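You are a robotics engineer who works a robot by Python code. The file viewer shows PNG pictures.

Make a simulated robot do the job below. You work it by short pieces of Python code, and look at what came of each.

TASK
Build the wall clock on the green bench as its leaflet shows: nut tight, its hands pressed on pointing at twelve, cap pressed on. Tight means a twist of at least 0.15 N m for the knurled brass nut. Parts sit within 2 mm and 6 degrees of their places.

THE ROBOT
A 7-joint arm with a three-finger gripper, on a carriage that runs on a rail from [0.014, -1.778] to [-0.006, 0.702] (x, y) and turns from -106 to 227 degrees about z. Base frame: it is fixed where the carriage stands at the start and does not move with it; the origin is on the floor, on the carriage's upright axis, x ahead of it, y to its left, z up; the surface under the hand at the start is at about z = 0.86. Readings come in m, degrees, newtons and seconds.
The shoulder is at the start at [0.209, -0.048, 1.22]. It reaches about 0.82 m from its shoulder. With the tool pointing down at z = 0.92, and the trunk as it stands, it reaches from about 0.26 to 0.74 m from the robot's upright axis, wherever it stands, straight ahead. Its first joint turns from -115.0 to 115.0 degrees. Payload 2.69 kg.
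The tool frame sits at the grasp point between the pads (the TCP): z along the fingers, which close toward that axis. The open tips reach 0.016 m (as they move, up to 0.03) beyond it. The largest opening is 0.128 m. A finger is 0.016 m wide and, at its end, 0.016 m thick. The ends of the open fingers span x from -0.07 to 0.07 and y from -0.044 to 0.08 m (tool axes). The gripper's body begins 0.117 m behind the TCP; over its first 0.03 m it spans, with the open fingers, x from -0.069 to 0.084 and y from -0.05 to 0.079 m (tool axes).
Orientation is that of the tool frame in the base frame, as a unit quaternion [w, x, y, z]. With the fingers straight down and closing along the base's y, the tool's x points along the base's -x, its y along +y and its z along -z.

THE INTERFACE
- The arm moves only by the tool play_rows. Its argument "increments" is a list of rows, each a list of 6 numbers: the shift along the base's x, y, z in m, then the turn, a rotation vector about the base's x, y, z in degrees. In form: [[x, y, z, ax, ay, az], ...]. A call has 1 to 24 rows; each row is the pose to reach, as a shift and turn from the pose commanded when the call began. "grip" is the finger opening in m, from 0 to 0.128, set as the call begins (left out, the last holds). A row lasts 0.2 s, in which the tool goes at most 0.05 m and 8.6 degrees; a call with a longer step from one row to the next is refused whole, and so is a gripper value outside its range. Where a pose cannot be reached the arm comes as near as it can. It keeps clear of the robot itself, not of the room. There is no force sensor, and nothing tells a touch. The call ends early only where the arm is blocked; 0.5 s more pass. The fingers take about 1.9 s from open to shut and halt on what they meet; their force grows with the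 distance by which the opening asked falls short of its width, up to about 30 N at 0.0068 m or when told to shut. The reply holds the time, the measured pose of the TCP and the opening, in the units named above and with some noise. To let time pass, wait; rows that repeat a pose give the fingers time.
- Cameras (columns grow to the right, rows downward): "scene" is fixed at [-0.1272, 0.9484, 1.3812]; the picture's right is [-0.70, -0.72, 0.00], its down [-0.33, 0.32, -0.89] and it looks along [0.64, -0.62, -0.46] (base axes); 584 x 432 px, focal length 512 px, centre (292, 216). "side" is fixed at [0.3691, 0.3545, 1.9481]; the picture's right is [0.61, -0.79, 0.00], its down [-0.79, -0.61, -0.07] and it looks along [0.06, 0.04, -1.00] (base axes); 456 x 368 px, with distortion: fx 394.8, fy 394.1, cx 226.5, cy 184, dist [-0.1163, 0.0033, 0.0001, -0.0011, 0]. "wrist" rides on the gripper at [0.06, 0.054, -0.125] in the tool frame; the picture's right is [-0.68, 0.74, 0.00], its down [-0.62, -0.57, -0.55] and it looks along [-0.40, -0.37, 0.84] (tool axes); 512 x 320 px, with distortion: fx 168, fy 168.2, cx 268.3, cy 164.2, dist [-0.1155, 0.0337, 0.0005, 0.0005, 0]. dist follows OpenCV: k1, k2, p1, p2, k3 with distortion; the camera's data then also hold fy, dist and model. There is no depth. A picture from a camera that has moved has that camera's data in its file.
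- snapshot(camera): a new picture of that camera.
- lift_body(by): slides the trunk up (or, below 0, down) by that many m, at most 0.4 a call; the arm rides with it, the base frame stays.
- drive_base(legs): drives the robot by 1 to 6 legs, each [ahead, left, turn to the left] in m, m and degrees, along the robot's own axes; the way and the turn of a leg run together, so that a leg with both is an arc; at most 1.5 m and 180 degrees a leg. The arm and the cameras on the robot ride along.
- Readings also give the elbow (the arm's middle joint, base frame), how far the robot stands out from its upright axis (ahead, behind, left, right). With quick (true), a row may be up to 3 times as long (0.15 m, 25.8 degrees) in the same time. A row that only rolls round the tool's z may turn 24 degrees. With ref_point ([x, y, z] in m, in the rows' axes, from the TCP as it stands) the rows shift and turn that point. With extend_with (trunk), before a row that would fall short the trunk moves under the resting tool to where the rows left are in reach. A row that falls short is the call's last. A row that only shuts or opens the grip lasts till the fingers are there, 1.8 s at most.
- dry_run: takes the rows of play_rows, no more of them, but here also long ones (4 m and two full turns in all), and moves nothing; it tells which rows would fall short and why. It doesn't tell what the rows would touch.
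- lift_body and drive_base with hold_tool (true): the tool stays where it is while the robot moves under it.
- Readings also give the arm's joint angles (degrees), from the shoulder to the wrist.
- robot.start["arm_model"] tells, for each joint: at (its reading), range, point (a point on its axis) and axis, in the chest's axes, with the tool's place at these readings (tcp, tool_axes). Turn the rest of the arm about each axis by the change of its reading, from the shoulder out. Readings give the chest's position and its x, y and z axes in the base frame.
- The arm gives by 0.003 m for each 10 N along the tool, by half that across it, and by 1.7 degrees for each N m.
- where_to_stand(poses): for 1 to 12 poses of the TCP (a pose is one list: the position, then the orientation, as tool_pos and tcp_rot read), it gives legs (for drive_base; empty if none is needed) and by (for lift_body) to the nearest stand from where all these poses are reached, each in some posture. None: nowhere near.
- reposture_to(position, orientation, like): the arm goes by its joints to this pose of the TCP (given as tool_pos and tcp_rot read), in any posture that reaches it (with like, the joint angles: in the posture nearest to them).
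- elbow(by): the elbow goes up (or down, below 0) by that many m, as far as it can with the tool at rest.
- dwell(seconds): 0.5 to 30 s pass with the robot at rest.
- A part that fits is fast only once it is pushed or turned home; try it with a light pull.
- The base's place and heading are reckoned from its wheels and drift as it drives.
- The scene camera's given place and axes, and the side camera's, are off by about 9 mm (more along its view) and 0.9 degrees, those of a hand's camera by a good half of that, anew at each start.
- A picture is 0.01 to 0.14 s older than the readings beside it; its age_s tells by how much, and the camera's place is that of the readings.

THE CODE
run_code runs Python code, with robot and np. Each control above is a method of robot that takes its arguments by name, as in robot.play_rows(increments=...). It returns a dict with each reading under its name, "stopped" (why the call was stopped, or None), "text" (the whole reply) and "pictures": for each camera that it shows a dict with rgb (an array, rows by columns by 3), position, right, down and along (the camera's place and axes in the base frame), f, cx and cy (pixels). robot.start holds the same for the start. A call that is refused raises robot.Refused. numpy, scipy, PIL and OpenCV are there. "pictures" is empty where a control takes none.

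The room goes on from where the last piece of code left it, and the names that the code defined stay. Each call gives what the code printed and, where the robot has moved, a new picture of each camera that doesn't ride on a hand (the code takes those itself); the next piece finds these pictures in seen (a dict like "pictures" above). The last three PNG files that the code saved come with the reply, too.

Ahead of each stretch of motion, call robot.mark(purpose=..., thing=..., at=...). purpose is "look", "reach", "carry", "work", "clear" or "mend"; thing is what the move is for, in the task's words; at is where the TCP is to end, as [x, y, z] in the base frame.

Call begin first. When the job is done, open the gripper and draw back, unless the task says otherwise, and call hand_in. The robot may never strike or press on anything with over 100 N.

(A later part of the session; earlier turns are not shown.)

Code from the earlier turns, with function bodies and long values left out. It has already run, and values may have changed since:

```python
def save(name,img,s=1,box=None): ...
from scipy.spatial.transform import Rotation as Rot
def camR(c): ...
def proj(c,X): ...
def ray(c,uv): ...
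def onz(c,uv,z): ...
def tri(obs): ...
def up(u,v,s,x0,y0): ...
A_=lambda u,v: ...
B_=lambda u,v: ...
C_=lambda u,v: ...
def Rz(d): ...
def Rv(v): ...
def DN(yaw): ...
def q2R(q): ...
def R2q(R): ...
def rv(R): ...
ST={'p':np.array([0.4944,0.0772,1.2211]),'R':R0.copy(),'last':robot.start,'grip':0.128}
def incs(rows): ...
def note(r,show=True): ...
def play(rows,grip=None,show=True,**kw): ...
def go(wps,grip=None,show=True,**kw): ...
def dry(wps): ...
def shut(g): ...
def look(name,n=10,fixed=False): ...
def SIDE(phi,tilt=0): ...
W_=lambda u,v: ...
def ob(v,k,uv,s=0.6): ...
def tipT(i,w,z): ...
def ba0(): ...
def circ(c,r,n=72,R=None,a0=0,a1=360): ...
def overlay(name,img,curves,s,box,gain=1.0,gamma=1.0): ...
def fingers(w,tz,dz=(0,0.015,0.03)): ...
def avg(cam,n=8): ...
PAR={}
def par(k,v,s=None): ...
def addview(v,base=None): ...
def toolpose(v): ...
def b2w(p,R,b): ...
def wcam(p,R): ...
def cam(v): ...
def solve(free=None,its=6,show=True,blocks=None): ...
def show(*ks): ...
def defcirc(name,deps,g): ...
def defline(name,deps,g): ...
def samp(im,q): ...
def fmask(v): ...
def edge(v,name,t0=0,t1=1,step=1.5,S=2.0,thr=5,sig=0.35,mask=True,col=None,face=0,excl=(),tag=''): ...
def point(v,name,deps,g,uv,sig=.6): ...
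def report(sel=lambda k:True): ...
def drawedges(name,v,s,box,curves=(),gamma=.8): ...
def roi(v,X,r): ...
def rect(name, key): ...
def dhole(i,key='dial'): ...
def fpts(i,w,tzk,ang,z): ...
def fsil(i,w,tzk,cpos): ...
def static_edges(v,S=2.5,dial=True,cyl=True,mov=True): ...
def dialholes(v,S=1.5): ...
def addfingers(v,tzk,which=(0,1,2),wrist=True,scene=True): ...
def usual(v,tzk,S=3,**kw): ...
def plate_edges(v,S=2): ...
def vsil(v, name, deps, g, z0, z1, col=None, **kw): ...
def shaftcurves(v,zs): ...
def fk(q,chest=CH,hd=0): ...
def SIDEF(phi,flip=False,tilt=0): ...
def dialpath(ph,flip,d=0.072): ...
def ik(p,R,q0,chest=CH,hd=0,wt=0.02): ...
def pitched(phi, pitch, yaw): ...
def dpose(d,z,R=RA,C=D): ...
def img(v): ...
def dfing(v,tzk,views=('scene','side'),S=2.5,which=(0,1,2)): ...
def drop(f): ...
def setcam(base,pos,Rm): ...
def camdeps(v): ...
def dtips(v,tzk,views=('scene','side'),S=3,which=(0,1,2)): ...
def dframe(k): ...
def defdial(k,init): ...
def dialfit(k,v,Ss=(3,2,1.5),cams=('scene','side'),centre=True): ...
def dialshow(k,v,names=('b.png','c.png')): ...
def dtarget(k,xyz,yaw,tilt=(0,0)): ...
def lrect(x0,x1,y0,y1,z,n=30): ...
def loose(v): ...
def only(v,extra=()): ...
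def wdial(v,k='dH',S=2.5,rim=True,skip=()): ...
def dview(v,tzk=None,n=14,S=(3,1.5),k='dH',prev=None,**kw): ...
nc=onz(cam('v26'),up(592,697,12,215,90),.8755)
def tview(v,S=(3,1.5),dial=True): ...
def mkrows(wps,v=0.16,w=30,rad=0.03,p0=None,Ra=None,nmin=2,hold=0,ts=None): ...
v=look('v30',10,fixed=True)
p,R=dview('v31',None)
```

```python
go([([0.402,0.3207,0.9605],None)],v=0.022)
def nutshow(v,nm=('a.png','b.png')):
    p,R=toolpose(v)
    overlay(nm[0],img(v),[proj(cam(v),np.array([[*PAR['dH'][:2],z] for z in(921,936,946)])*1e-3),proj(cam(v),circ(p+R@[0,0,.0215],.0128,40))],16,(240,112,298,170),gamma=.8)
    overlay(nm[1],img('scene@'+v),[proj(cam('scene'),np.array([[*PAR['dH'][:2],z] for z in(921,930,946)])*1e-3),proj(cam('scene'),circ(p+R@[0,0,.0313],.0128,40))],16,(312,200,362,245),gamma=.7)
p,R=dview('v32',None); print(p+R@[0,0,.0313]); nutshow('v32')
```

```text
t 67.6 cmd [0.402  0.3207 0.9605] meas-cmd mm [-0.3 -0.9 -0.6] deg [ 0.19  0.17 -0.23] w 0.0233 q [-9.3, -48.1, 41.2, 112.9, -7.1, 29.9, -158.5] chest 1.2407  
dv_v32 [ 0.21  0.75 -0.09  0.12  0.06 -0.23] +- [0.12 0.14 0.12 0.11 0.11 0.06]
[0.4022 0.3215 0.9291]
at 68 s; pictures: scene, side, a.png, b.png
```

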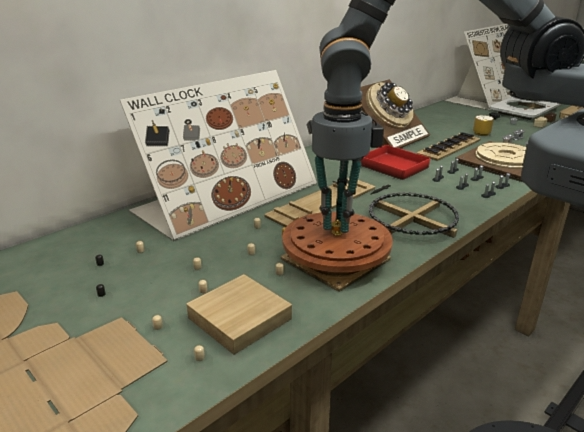

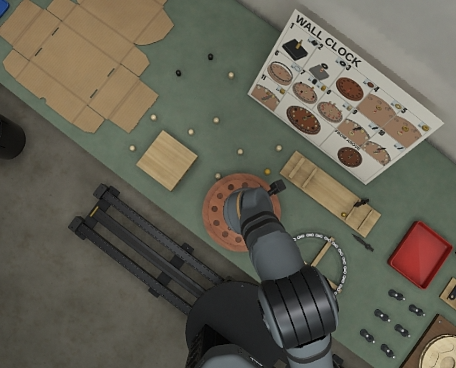

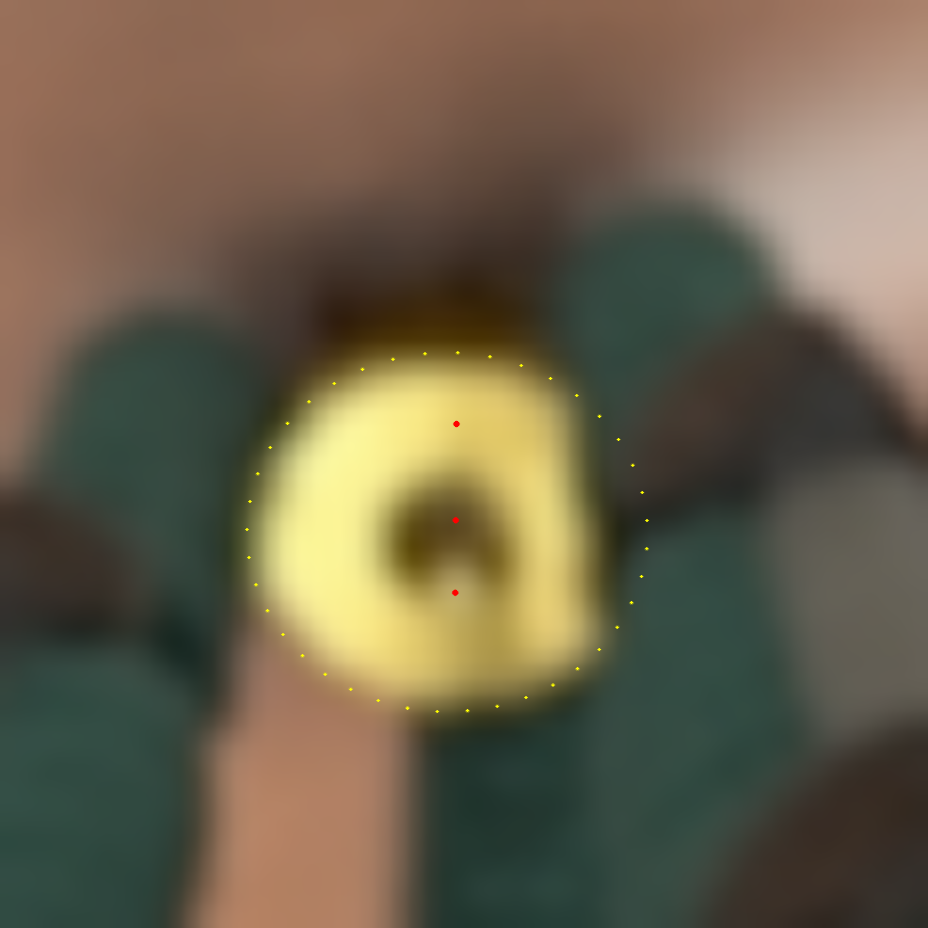

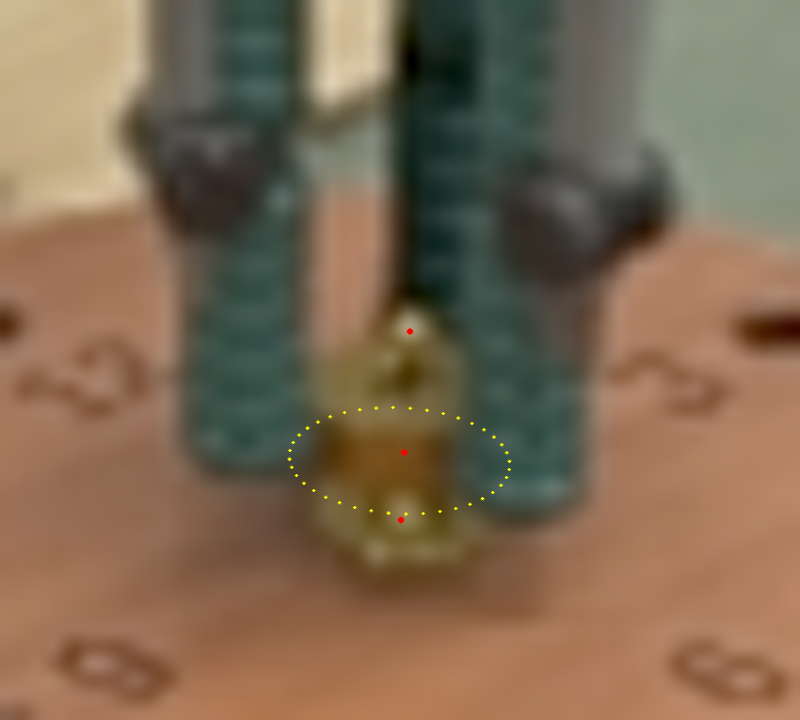

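```python
go([([0.402,0.3203,0.960],None),([0.402,0.3202,0.9565],None)],v=0.01)
p,R=dview('v33',None); print(p+R@[0,0,.0313]); nutshow('v33')
```

```text
t 68.5 cmd [0.402  0.3202 0.9565] meas-cmd mm [ 0.6 -0.7  0. ] deg [ 0.22  0.06 -0.23] w 0.0233 q [-9.3, -48.2, 41.9, 113.0, -6.9, 29.0, -158.2] chest 1.2406  
dv_v33 [ 0.03  0.85  0.46  0.24  0.02 -0.26] +- [0.11 0.13 0.12 0.11 0.11 0.06]
[0.402  0.3212 0.9257]
at 69 s; pictures: scene, side, a.png, b.png
```

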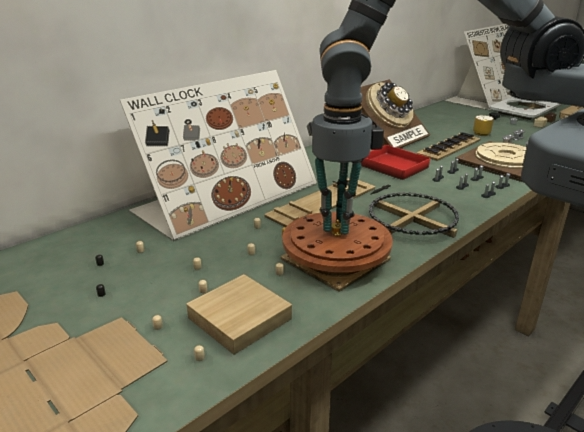

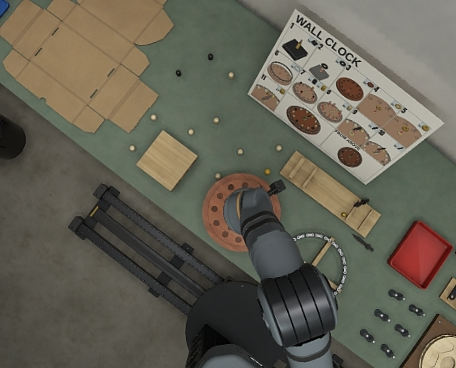

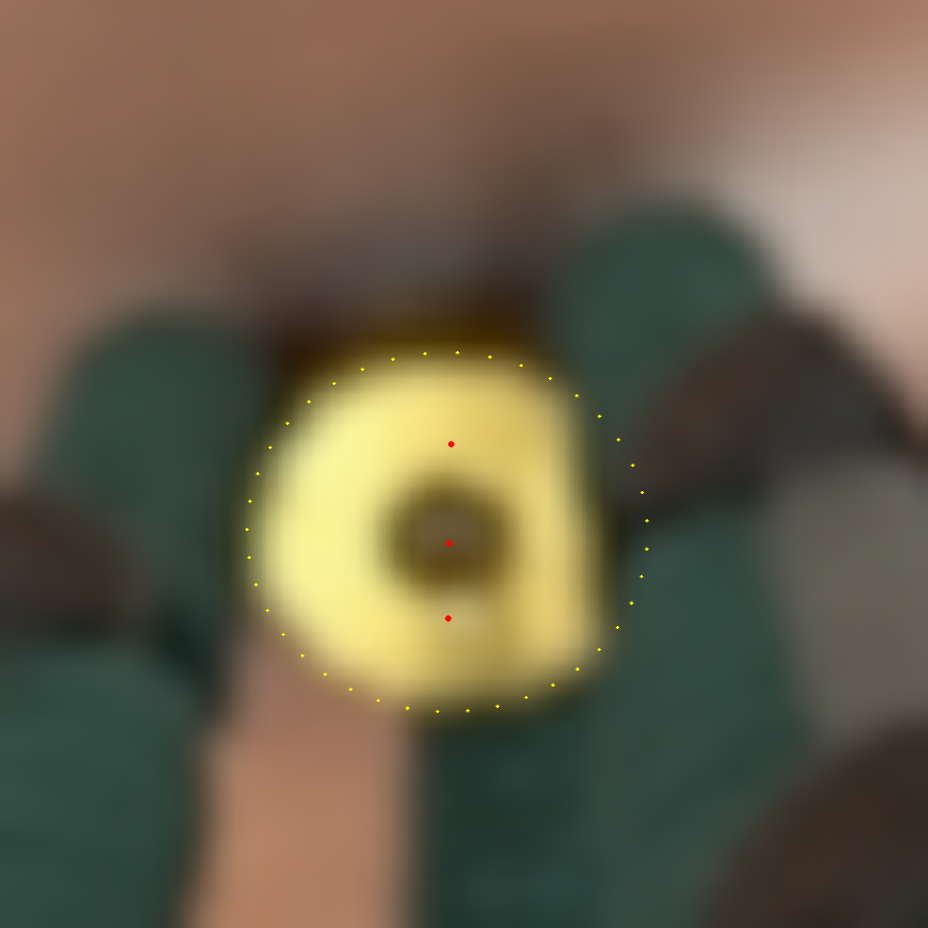

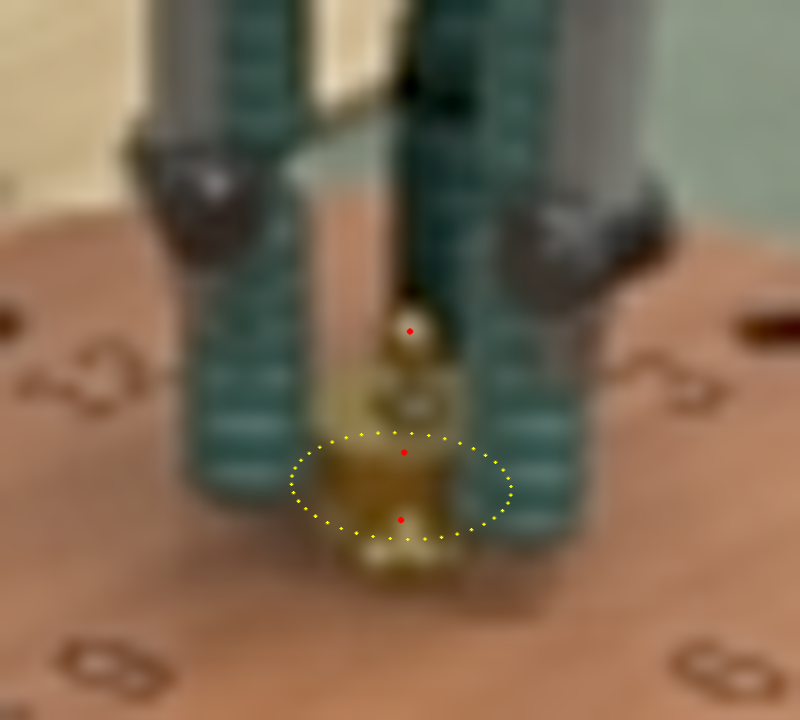

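```python
go([([0.402,0.3201,0.9543],None)],v=0.01)
p,R=dview('v34',None); print(p+R@[0,0,.0313]); nutshow('v34')
```

```text
t 69.2 cmd [0.402  0.3201 0.9543] meas-cmd mm [ 0.6 -0.6  2.1] deg [ 0.33  0.08 -0.23] w 0.0233 q [-9.2, -48.2, 41.9, 112.9, -6.7, 28.9, -158.3] chest 1.2408  
dv_v34 [ 0.44  1.5   1.87 -0.11  0.09  0.01] +- [0.11 0.12 0.12 0.1  0.11 0.06]
[0.4024 0.3215 0.9249]
at 69 s; pictures: scene, side, a.png, b.png
```

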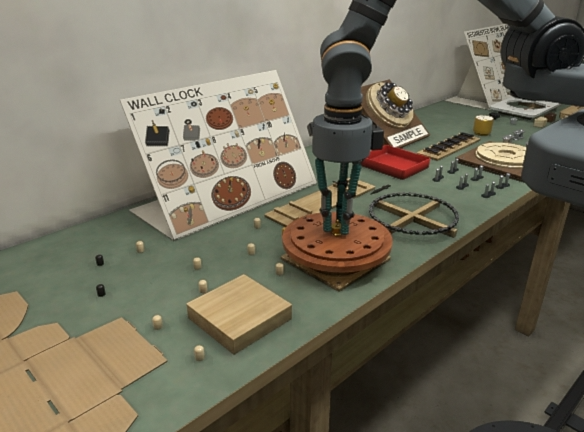

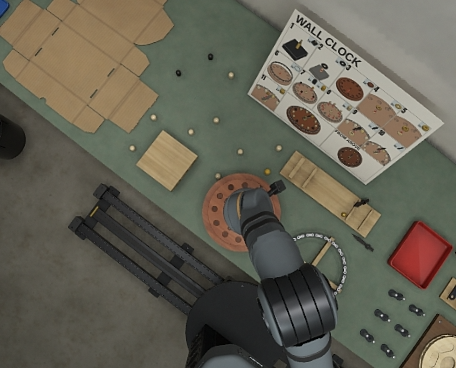

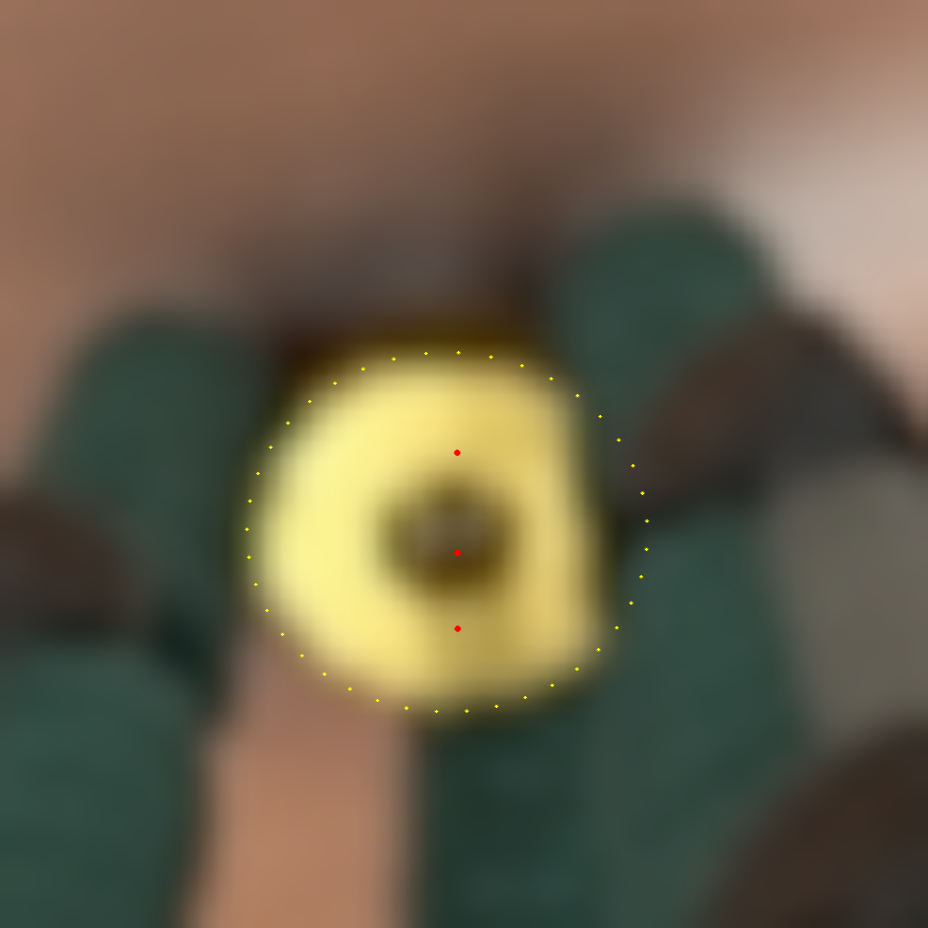

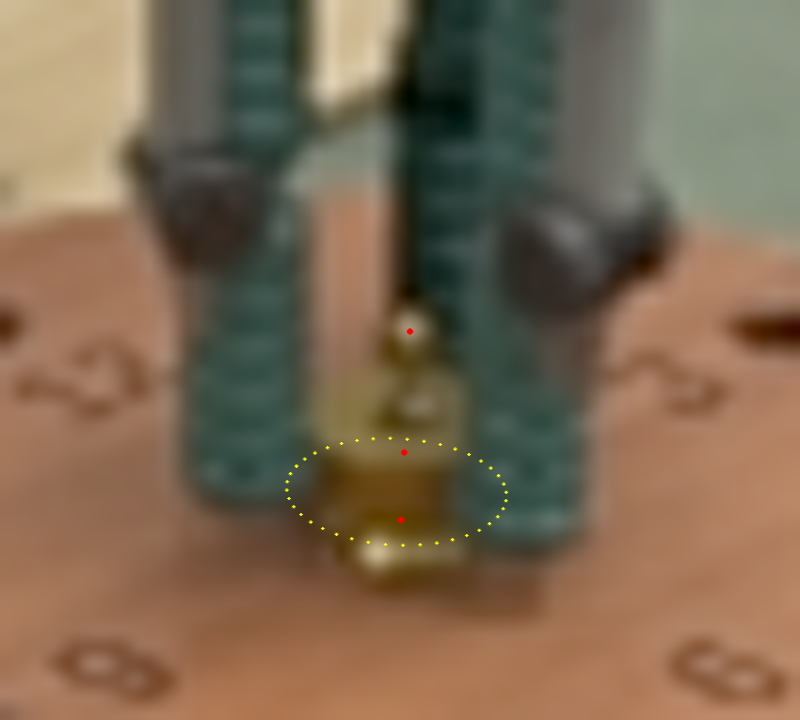

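```python
robot.mark(purpose='work',thing='knurled brass nut',at=[0.402,0.3204,0.952])
def roll(deg,dz=0,step=16,dxy=(0,0),grip=None,pre=0):
    n=int(np.ceil(abs(deg)/step))+2; s=np.arange(1,n+1)/n
    vel=np.minimum(1,np.minimum(np.arange(1,n+1),np.arange(n,0,-1))/2.2); s=np.cumsum(vel)/vel.sum()
    rows=[(ST['p'],ST['R'])]*pre+[(ST['p']+a*np.r_[dxy,dz],Rz(deg*a)@ST['R']) for a in s]
    return play(rows,grip=grip)
try: roll(-150,-0.0003,dxy=(0,.0003))
except robot.Refused as e:
    print(e); roll(-150,0)
p,R=dview('v35',None); print(p+R@[0,0,.0313]); nutshow('v35')
```

```text
t 72.0 cmd [0.402  0.3204 0.954 ] meas-cmd mm [ 0.8 -0.1  2. ] deg [-0.16  0.04 -0.1 ] w 0.0233 q [-19.5, -34.5, 40.2, 118.0, -6.5, 25.4, -10.2] chest 1.2407  
dv_v35 [ 0.72  0.31  1.8  -0.14 -0.04  0.51] +- [0.11 0.13 0.12 0.11 0.11 0.06]
[0.4027 0.3206 0.9245]
at 72 s; pictures: scene, side, a.png, b.png
```

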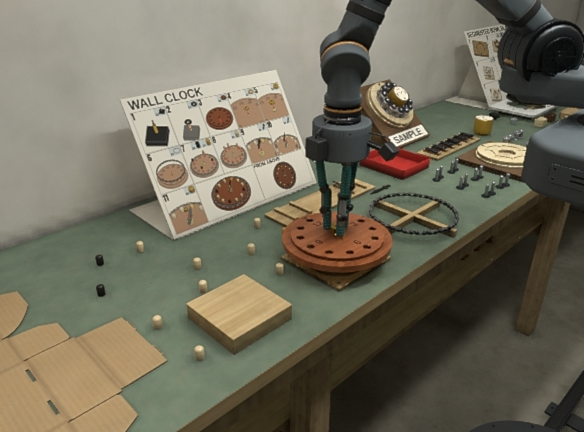

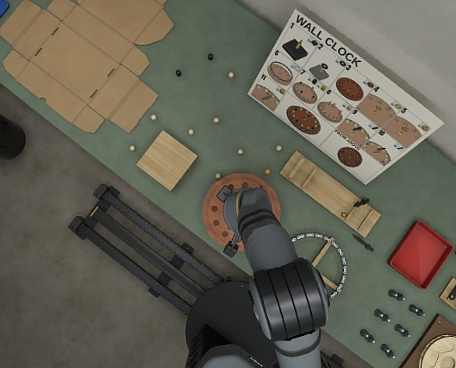

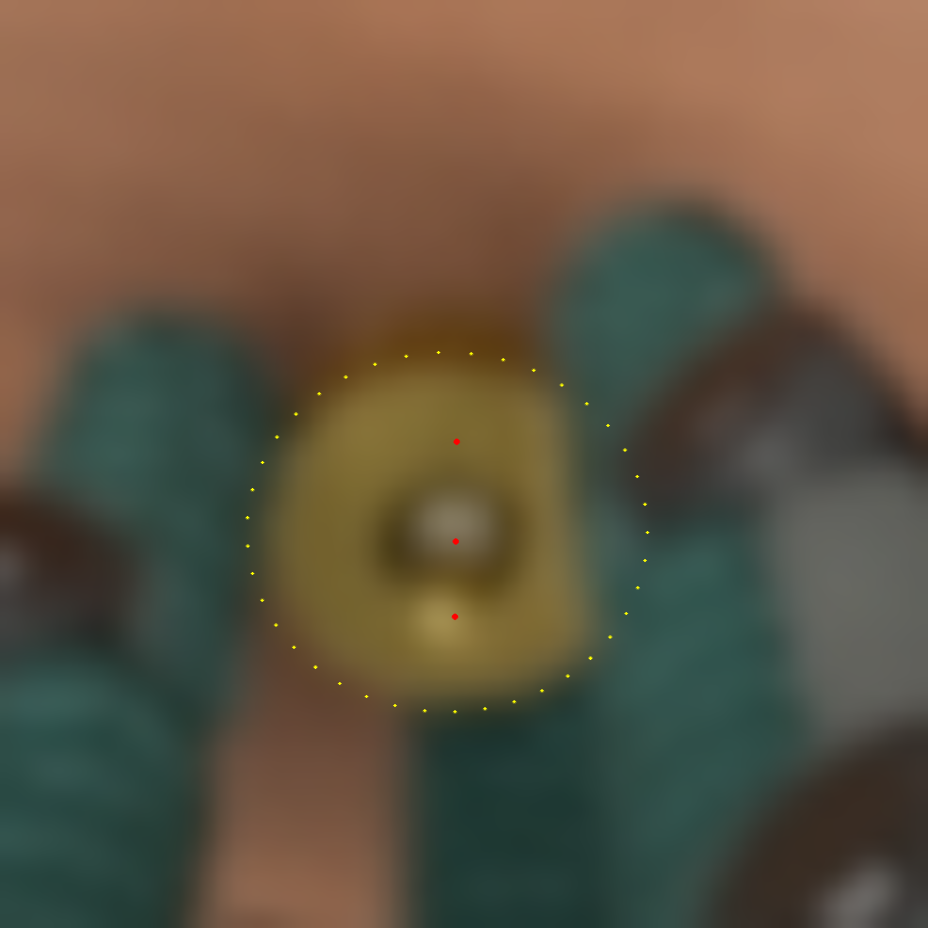

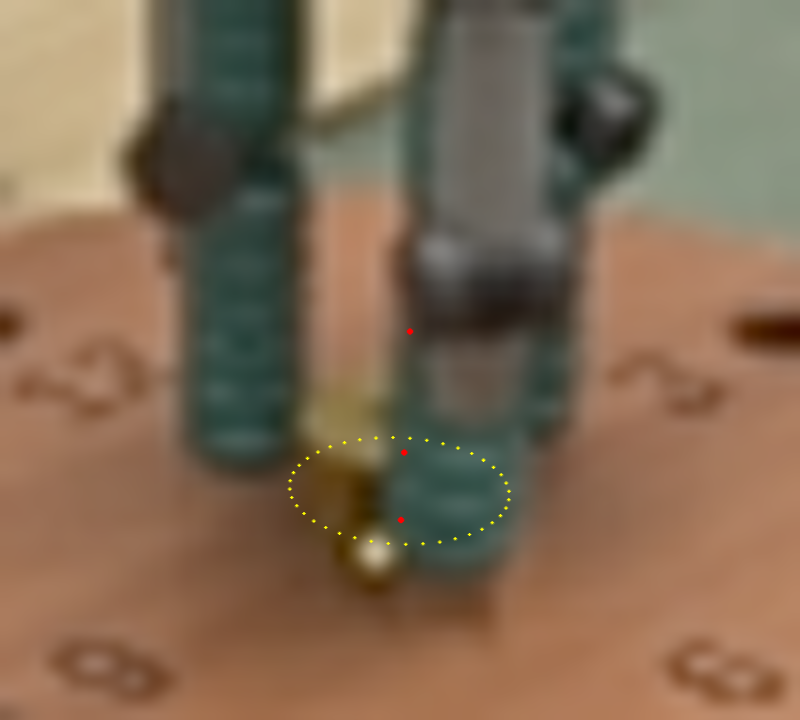

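```python
roll(-168,-0.0005,step=20)
p,R=dview('v36',None); print(p+R@[0,0,.0313]); nutshow('v36')
def dialnow(v,k):
    defdial(k,PAR['dH']); dialfit(k,v,Ss=(2,1.5),cams=('scene','side'),centre=False)
dialnow('v36','dI')
```

```text
t 74.5 cmd [0.402  0.3204 0.9535] meas-cmd mm [0.2 1.  1.9] deg [ 0.16 -0.03  0.21] w 0.0233 q [-39.0, -6.1, 38.4, 123.2, -5.0, 21.1, 149.2] chest 1.2407  
dv_v36 [ 0.34 -0.02  1.67  0.46  0.03  1.34] +- [0.11 0.11 0.12 0.1  0.11 0.06]
[0.4023 0.3206 0.9239]
cost 133.9 n 517 it 3
dI [402.22 321.29 919.75  -0.01   0.11  -0.6 ] +- [0.13 0.15 0.13 0.09 0.1  0.12]
at 74 s; pictures: scene, side, a.png, b.png
```

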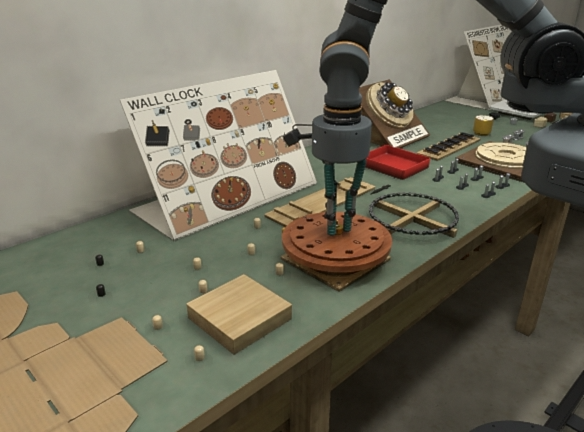

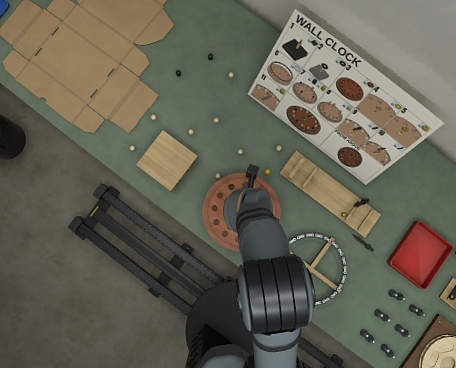

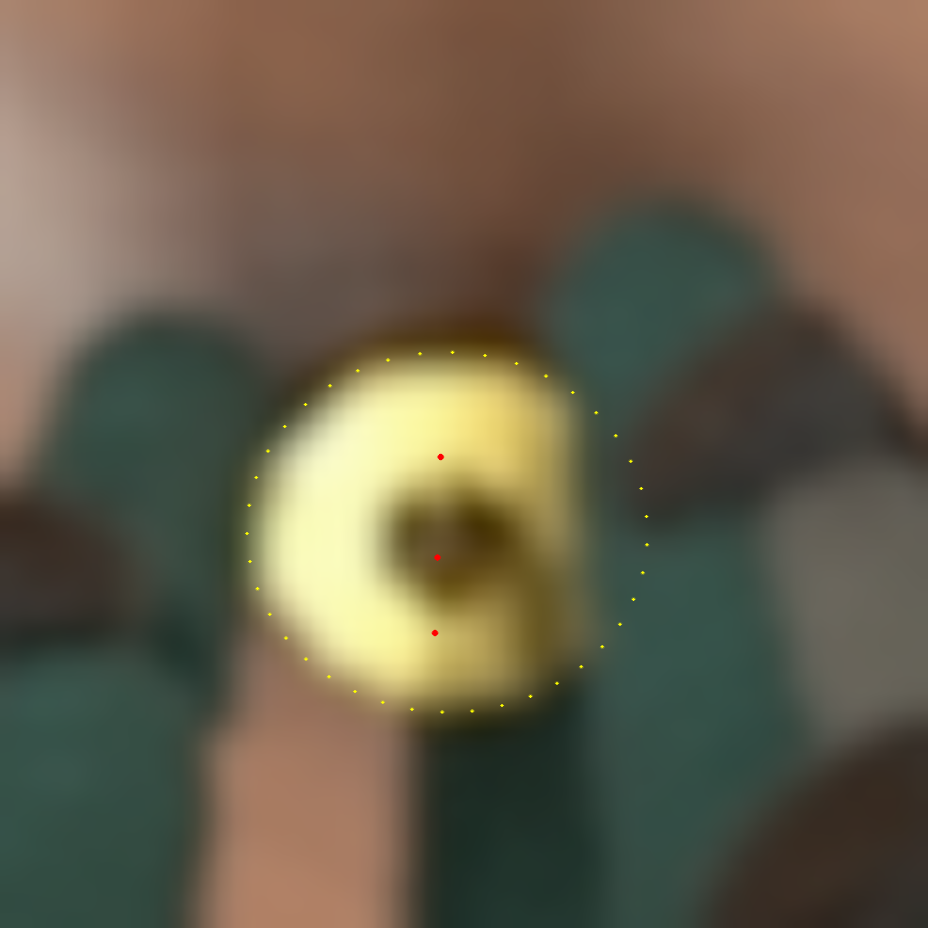

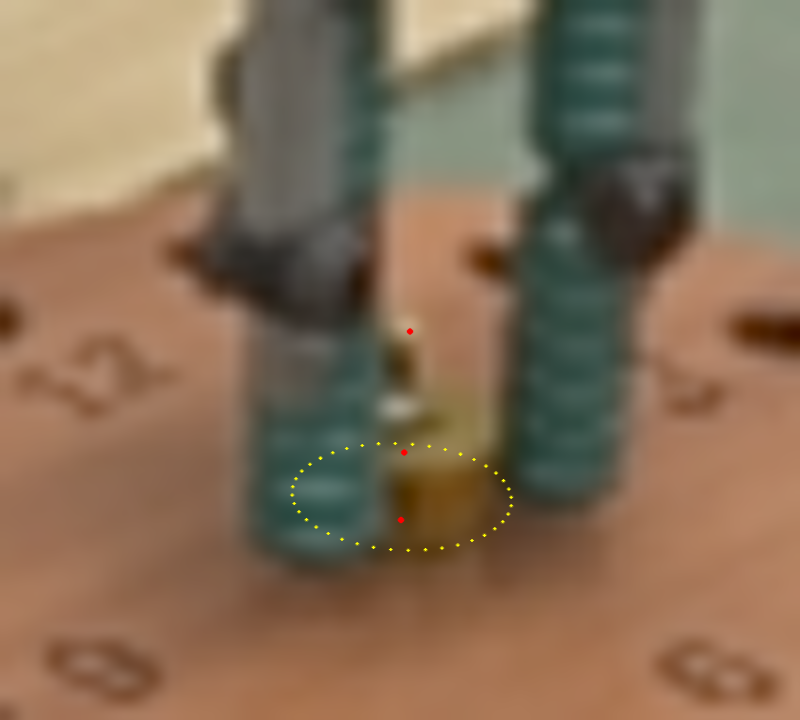

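```python
def stroke(name,zs,dz,deg=318,g=0.0205,xy=(0.4021,0.3207),back=None):
    back=deg if back is None else back
    roll(back,zs-ST['p'][2],step=22,dxy=np.array(xy)-ST['p'][:2],grip=0.032,pre=2)
    shut(g)
    p,R=dview(name+'a',None,n=8); print(p+R@[0,0,.0313])
    roll(-deg,dz,step=20)
    p,R=dview(name+'b',None,n=8); print(p+R@[0,0,.0313]); nutshow(name+'b')
stroke('v37',0.955,-0.0011)
```

```text
t 78.9 cmd [0.4021 0.3207 0.955 ] meas-cmd mm [-0.5  0.8  0. ] deg [ 0.03 -0.11  0.02] w 0.0319 q [-8.6, -49.3, 42.3, 112.5, -7.4, 29.1, -157.5] chest 1.2407  
t 79.4 cmd [0.4021 0.3207 0.955 ] meas-cmd mm [-0.2  1.1  0. ] deg [ 0.03 -0.11  0.13] w 0.0235 q [-8.6, -49.3, 42.3, 112.5, -7.4, 29.1, -157.5] chest 1.2407  
dv_v37a [ 0.23 -0.11 -0.23  0.31 -0.02  0.49] +- [0.1  0.12 0.12 0.1  0.11 0.06]
[0.4023 0.3208 0.9235]
t 83.5 cmd [0.4021 0.3207 0.9539] meas-cmd mm [ 0.5 -0.1  0. ] deg [ 0.07 -0.09 -0.36] w 0.0236 q [-43.3, 0.3, 38.1, 123.8, -5.4, 20.7, 148.3] chest 1.2392  
dv_v37b [ 0.35 -0.28 -0.09  0.33  0.02  0.88] +- [0.11 0.11 0.12 0.1  0.11 0.06]
[0.4024 0.3206 0.9225]
at 83 s; pictures: scene, side, a.png, b.png
```

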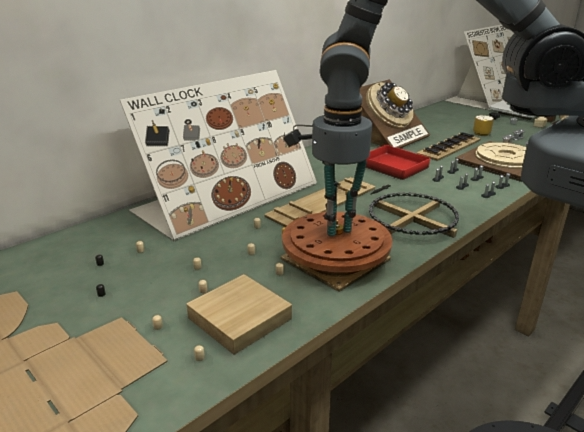

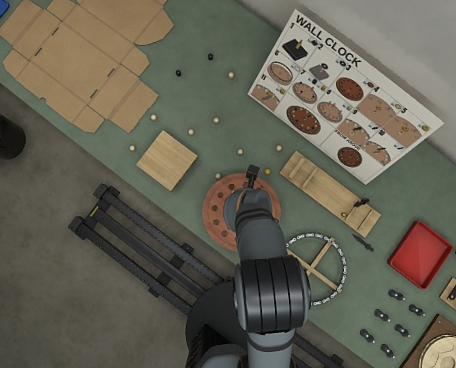

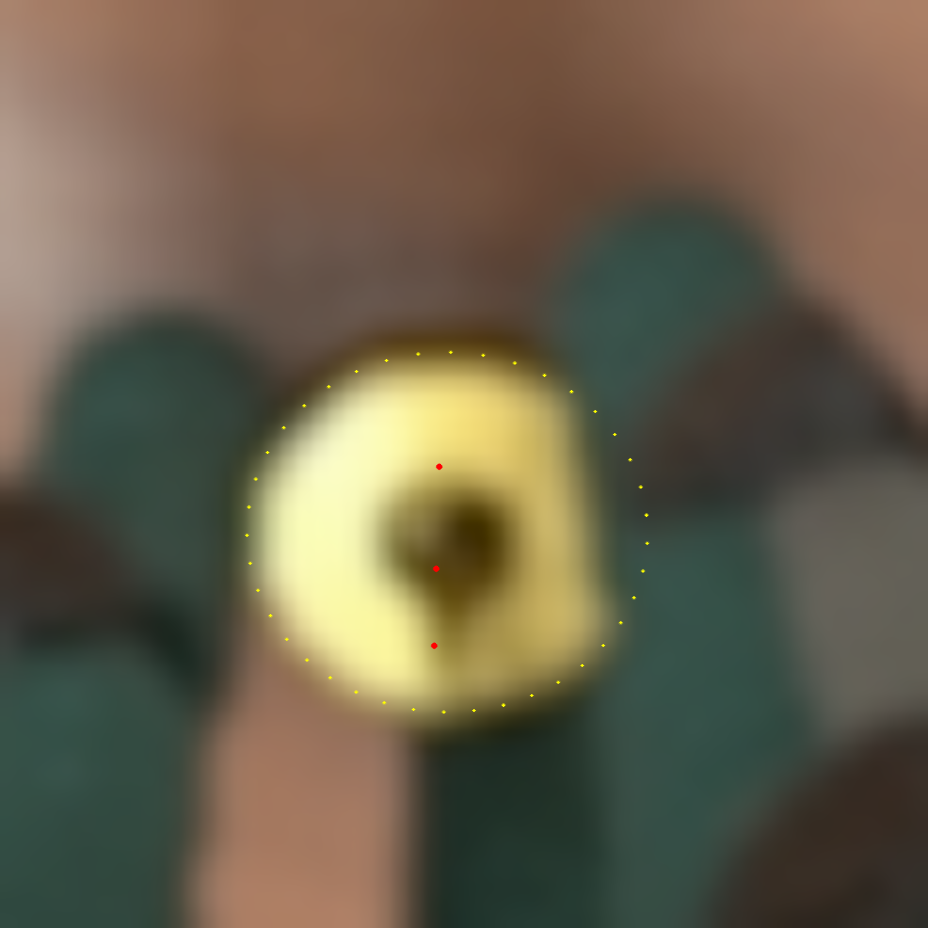

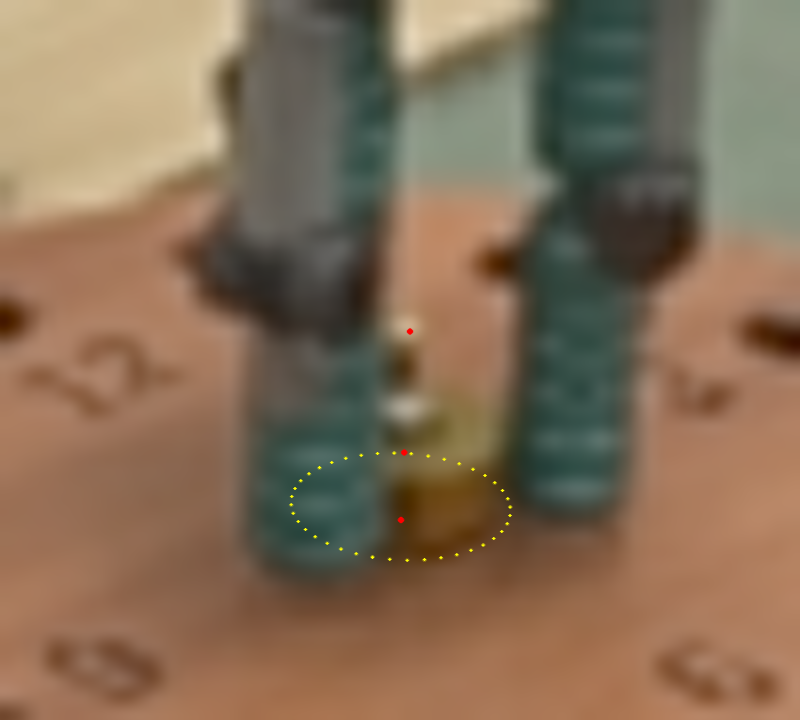

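```python
stroke('v38',0.9541,-0.0010,deg=325,back=321,xy=(0.4020,0.3208))
dialnow('v38b','dJ')
```

```text
t 87.9 cmd [0.402  0.3208 0.9541] meas-cmd mm [ 0.7  0.  -0.2] deg [ 0.06 -0.22  0.1 ] w 0.0314 q [-10.0, -47.5, 41.9, 113.2, -7.7, 28.7, -160.6] chest 1.2392  
t 88.7 cmd [0.402  0.3208 0.9541] meas-cmd mm [ 0.5 -0.1 -0.3] deg [ 0.06 -0.22  0.21] w 0.0233 q [-10.0, -47.5, 41.9, 113.2, -7.7, 28.7, -160.6] chest 1.2392  
dv_v38a [ 0.13 -0.29 -0.27  0.26 -0.05  1.1 ] +- [0.1  0.12 0.12 0.1  0.11 0.06]
[0.4022 0.3206 0.9225]
t 92.9 cmd [0.402  0.3208 0.9531] meas-cmd mm [ 0.1 -1.   1. ] deg [ 0.1   0.06 -0.34] w 0.0235 q [-40.8, -3.3, 38.4, 123.6, -4.8, 20.7, 152.7] chest 1.2392  
dv_v38b [ 0.1  -0.63 -0.19  0.37 -0.03  1.25] +- [0.11 0.11 0.12 0.1  0.11 0.06]
[0.4021 0.3204 0.9216]
cost 135.2 n 520 it 3
dJ [402.04 321.15 919.8    0.02   0.07  -1.12] +- [0.13 0.14 0.13 0.09 0.1  0.11]
at 93 s; pictures: scene, side, a.png, b.png
```

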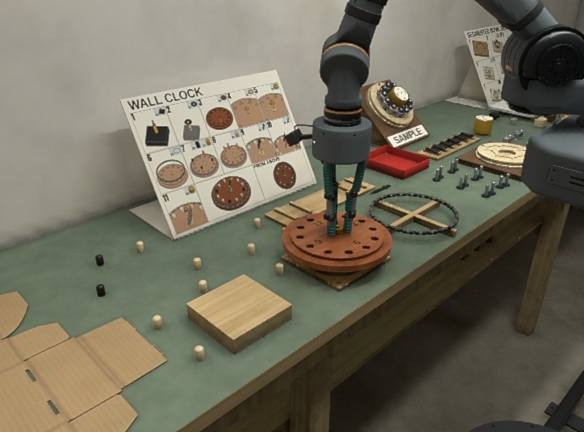

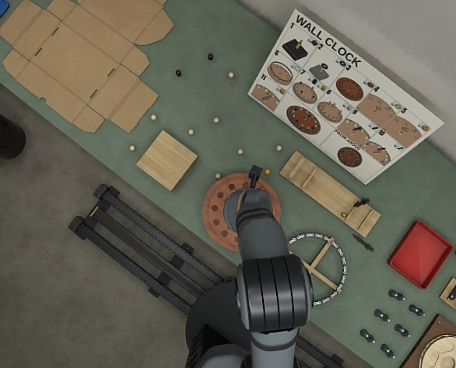

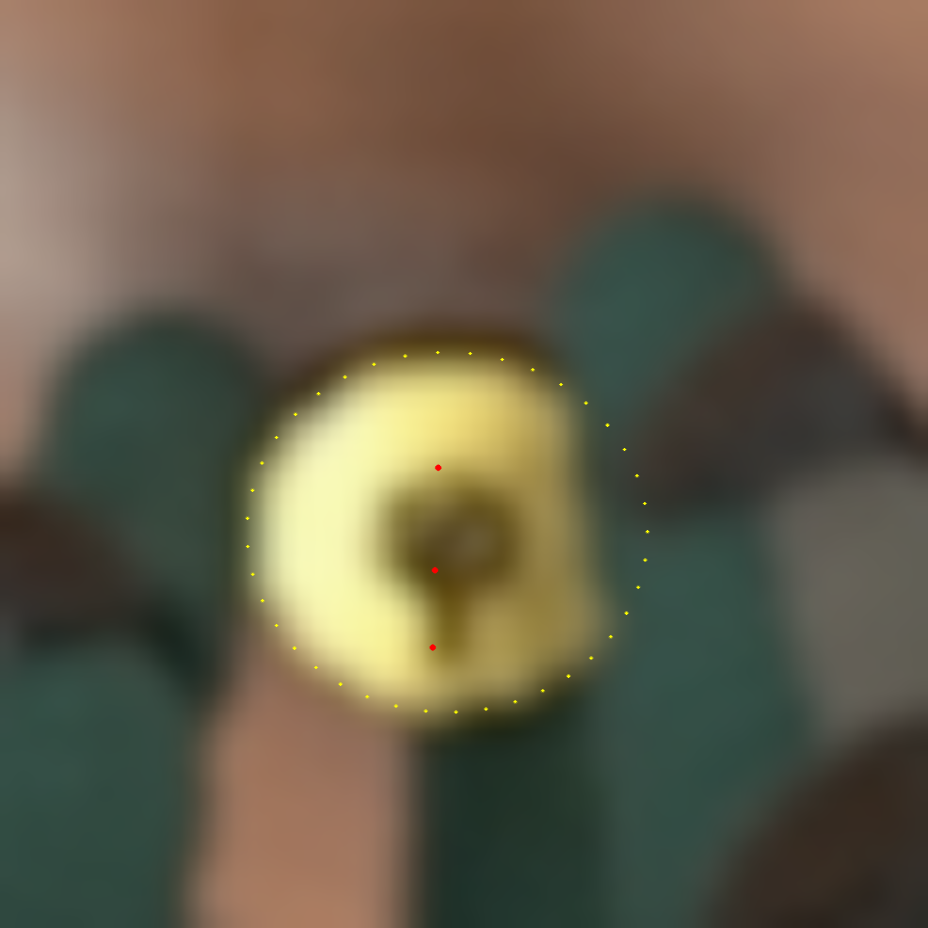

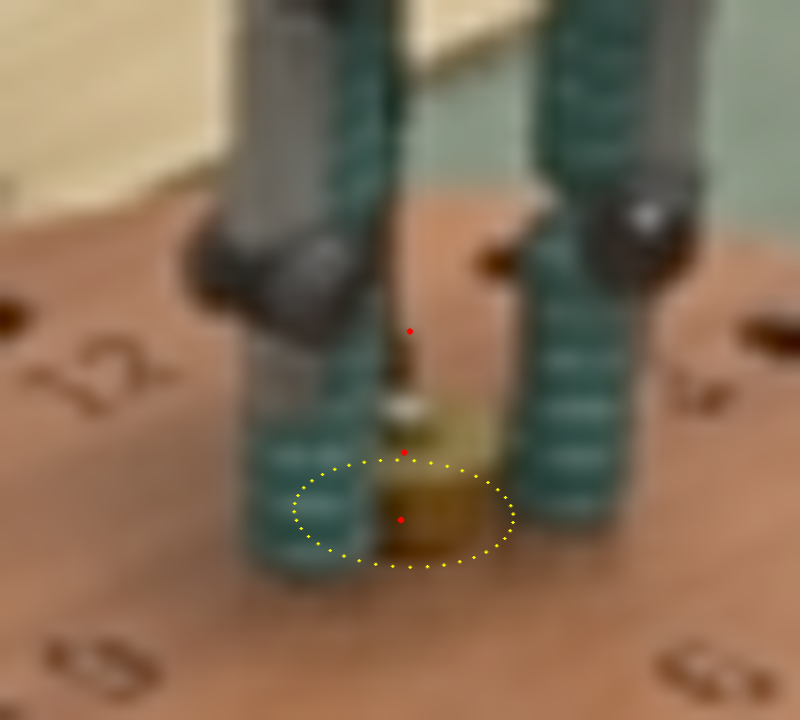

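```python
stroke('v39',0.9534,-0.0006,deg=220,back=325,xy=(0.4020,0.3209))
dialnow('v39b','dK')
```

```text
t 97.4 cmd [0.402  0.3209 0.9534] meas-cmd mm [ 1.3  0.6 -0.7] deg [-0.11 -0.03  0.1 ] w 0.0315 q [-9.3, -48.5, 42.3, 112.4, -7.9, 29.4, -160.5] chest 1.2392  
t 98.1 cmd [0.402  0.3209 0.9534] meas-cmd mm [-0.3  0.3  1. ] deg [-0.11 -0.03  0.21] w 0.0234 q [-9.3, -48.4, 42.2, 112.5, -7.9, 29.5, -160.5] chest 1.2392  
dv_v39a [ 0.24 -0.22  0.7   0.17 -0.04  0.9 ] +- [0.1  0.12 0.12 0.1  0.11 0.06]
[0.4023 0.3208 0.9228]
t 101.1 cmd [0.402  0.3209 0.9528] meas-cmd mm [ 0.5 -0.4 -0.1] deg [ 0.11 -0.12 -0.4 ] w 0.0232 q [-25.7, -25.8, 39.3, 120.7, -5.8, 22.9, 54.9] chest 1.2393  
dv_v39b [ 0.73 -0.37  0.5  -0.08  0.09  1.01] +- [0.11 0.11 0.11 0.1  0.1  0.06]
[0.4027 0.3205 0.922 ]
cost 131.2 n 510 it 3
dK [401.87 320.92 919.71   0.01   0.05  -1.05] +- [0.14 0.15 0.14 0.09 0.1  0.12]
at 101 s; pictures: scene, side, a.png, b.png
```

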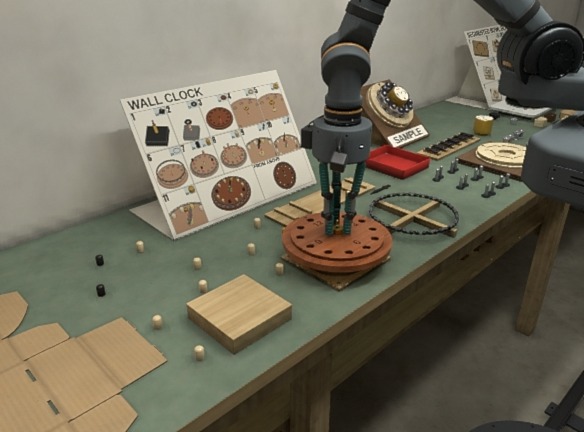

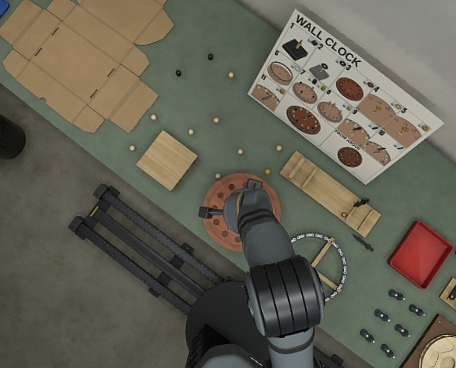

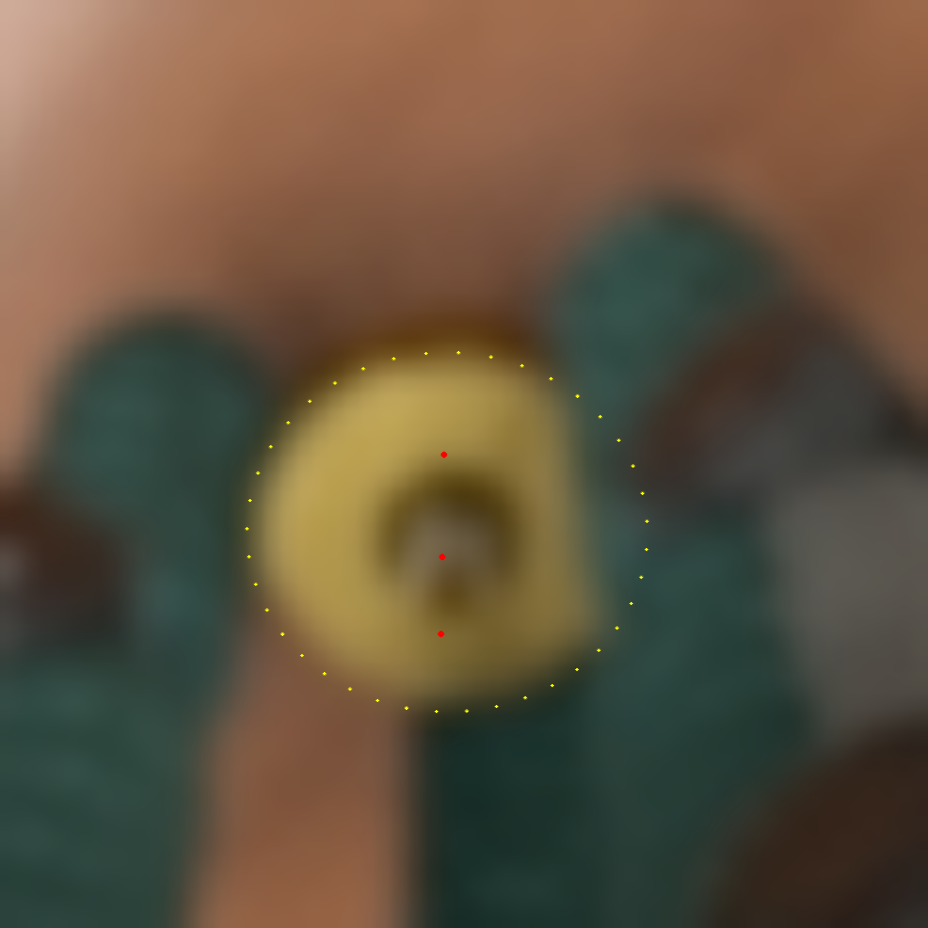

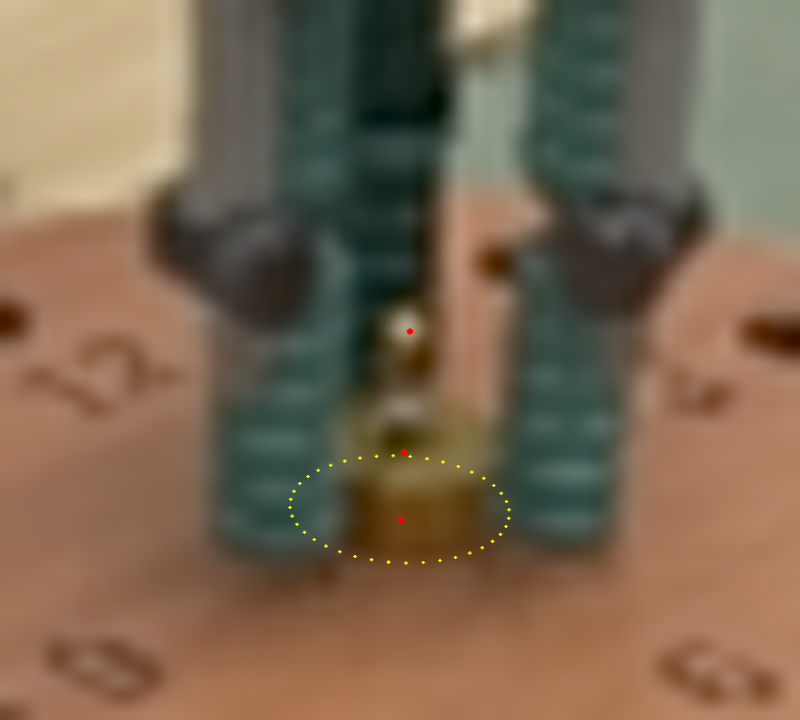

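```python
roll(-105,-0.0003,step=18)
p,R=dview('v40',None,n=8); print(p+R@[0,0,.0313]); nutshow('v40')
```

```text
t 103.1 cmd [0.402  0.3209 0.9525] meas-cmd mm [ 0.3  0.  -0.1] deg [-0.03 -0.16 -0.34] w 0.0232 q [-39.4, -5.7, 38.5, 123.4, -5.9, 20.9, 154.8] chest 1.2393  
dv_v40 [ 0.12 -0.44  0.49  0.18 -0.09  0.91] +- [0.1  0.11 0.11 0.1  0.11 0.06]
[0.4022 0.3206 0.9217]
at 103 s; pictures: scene, side, a.png, b.png
```

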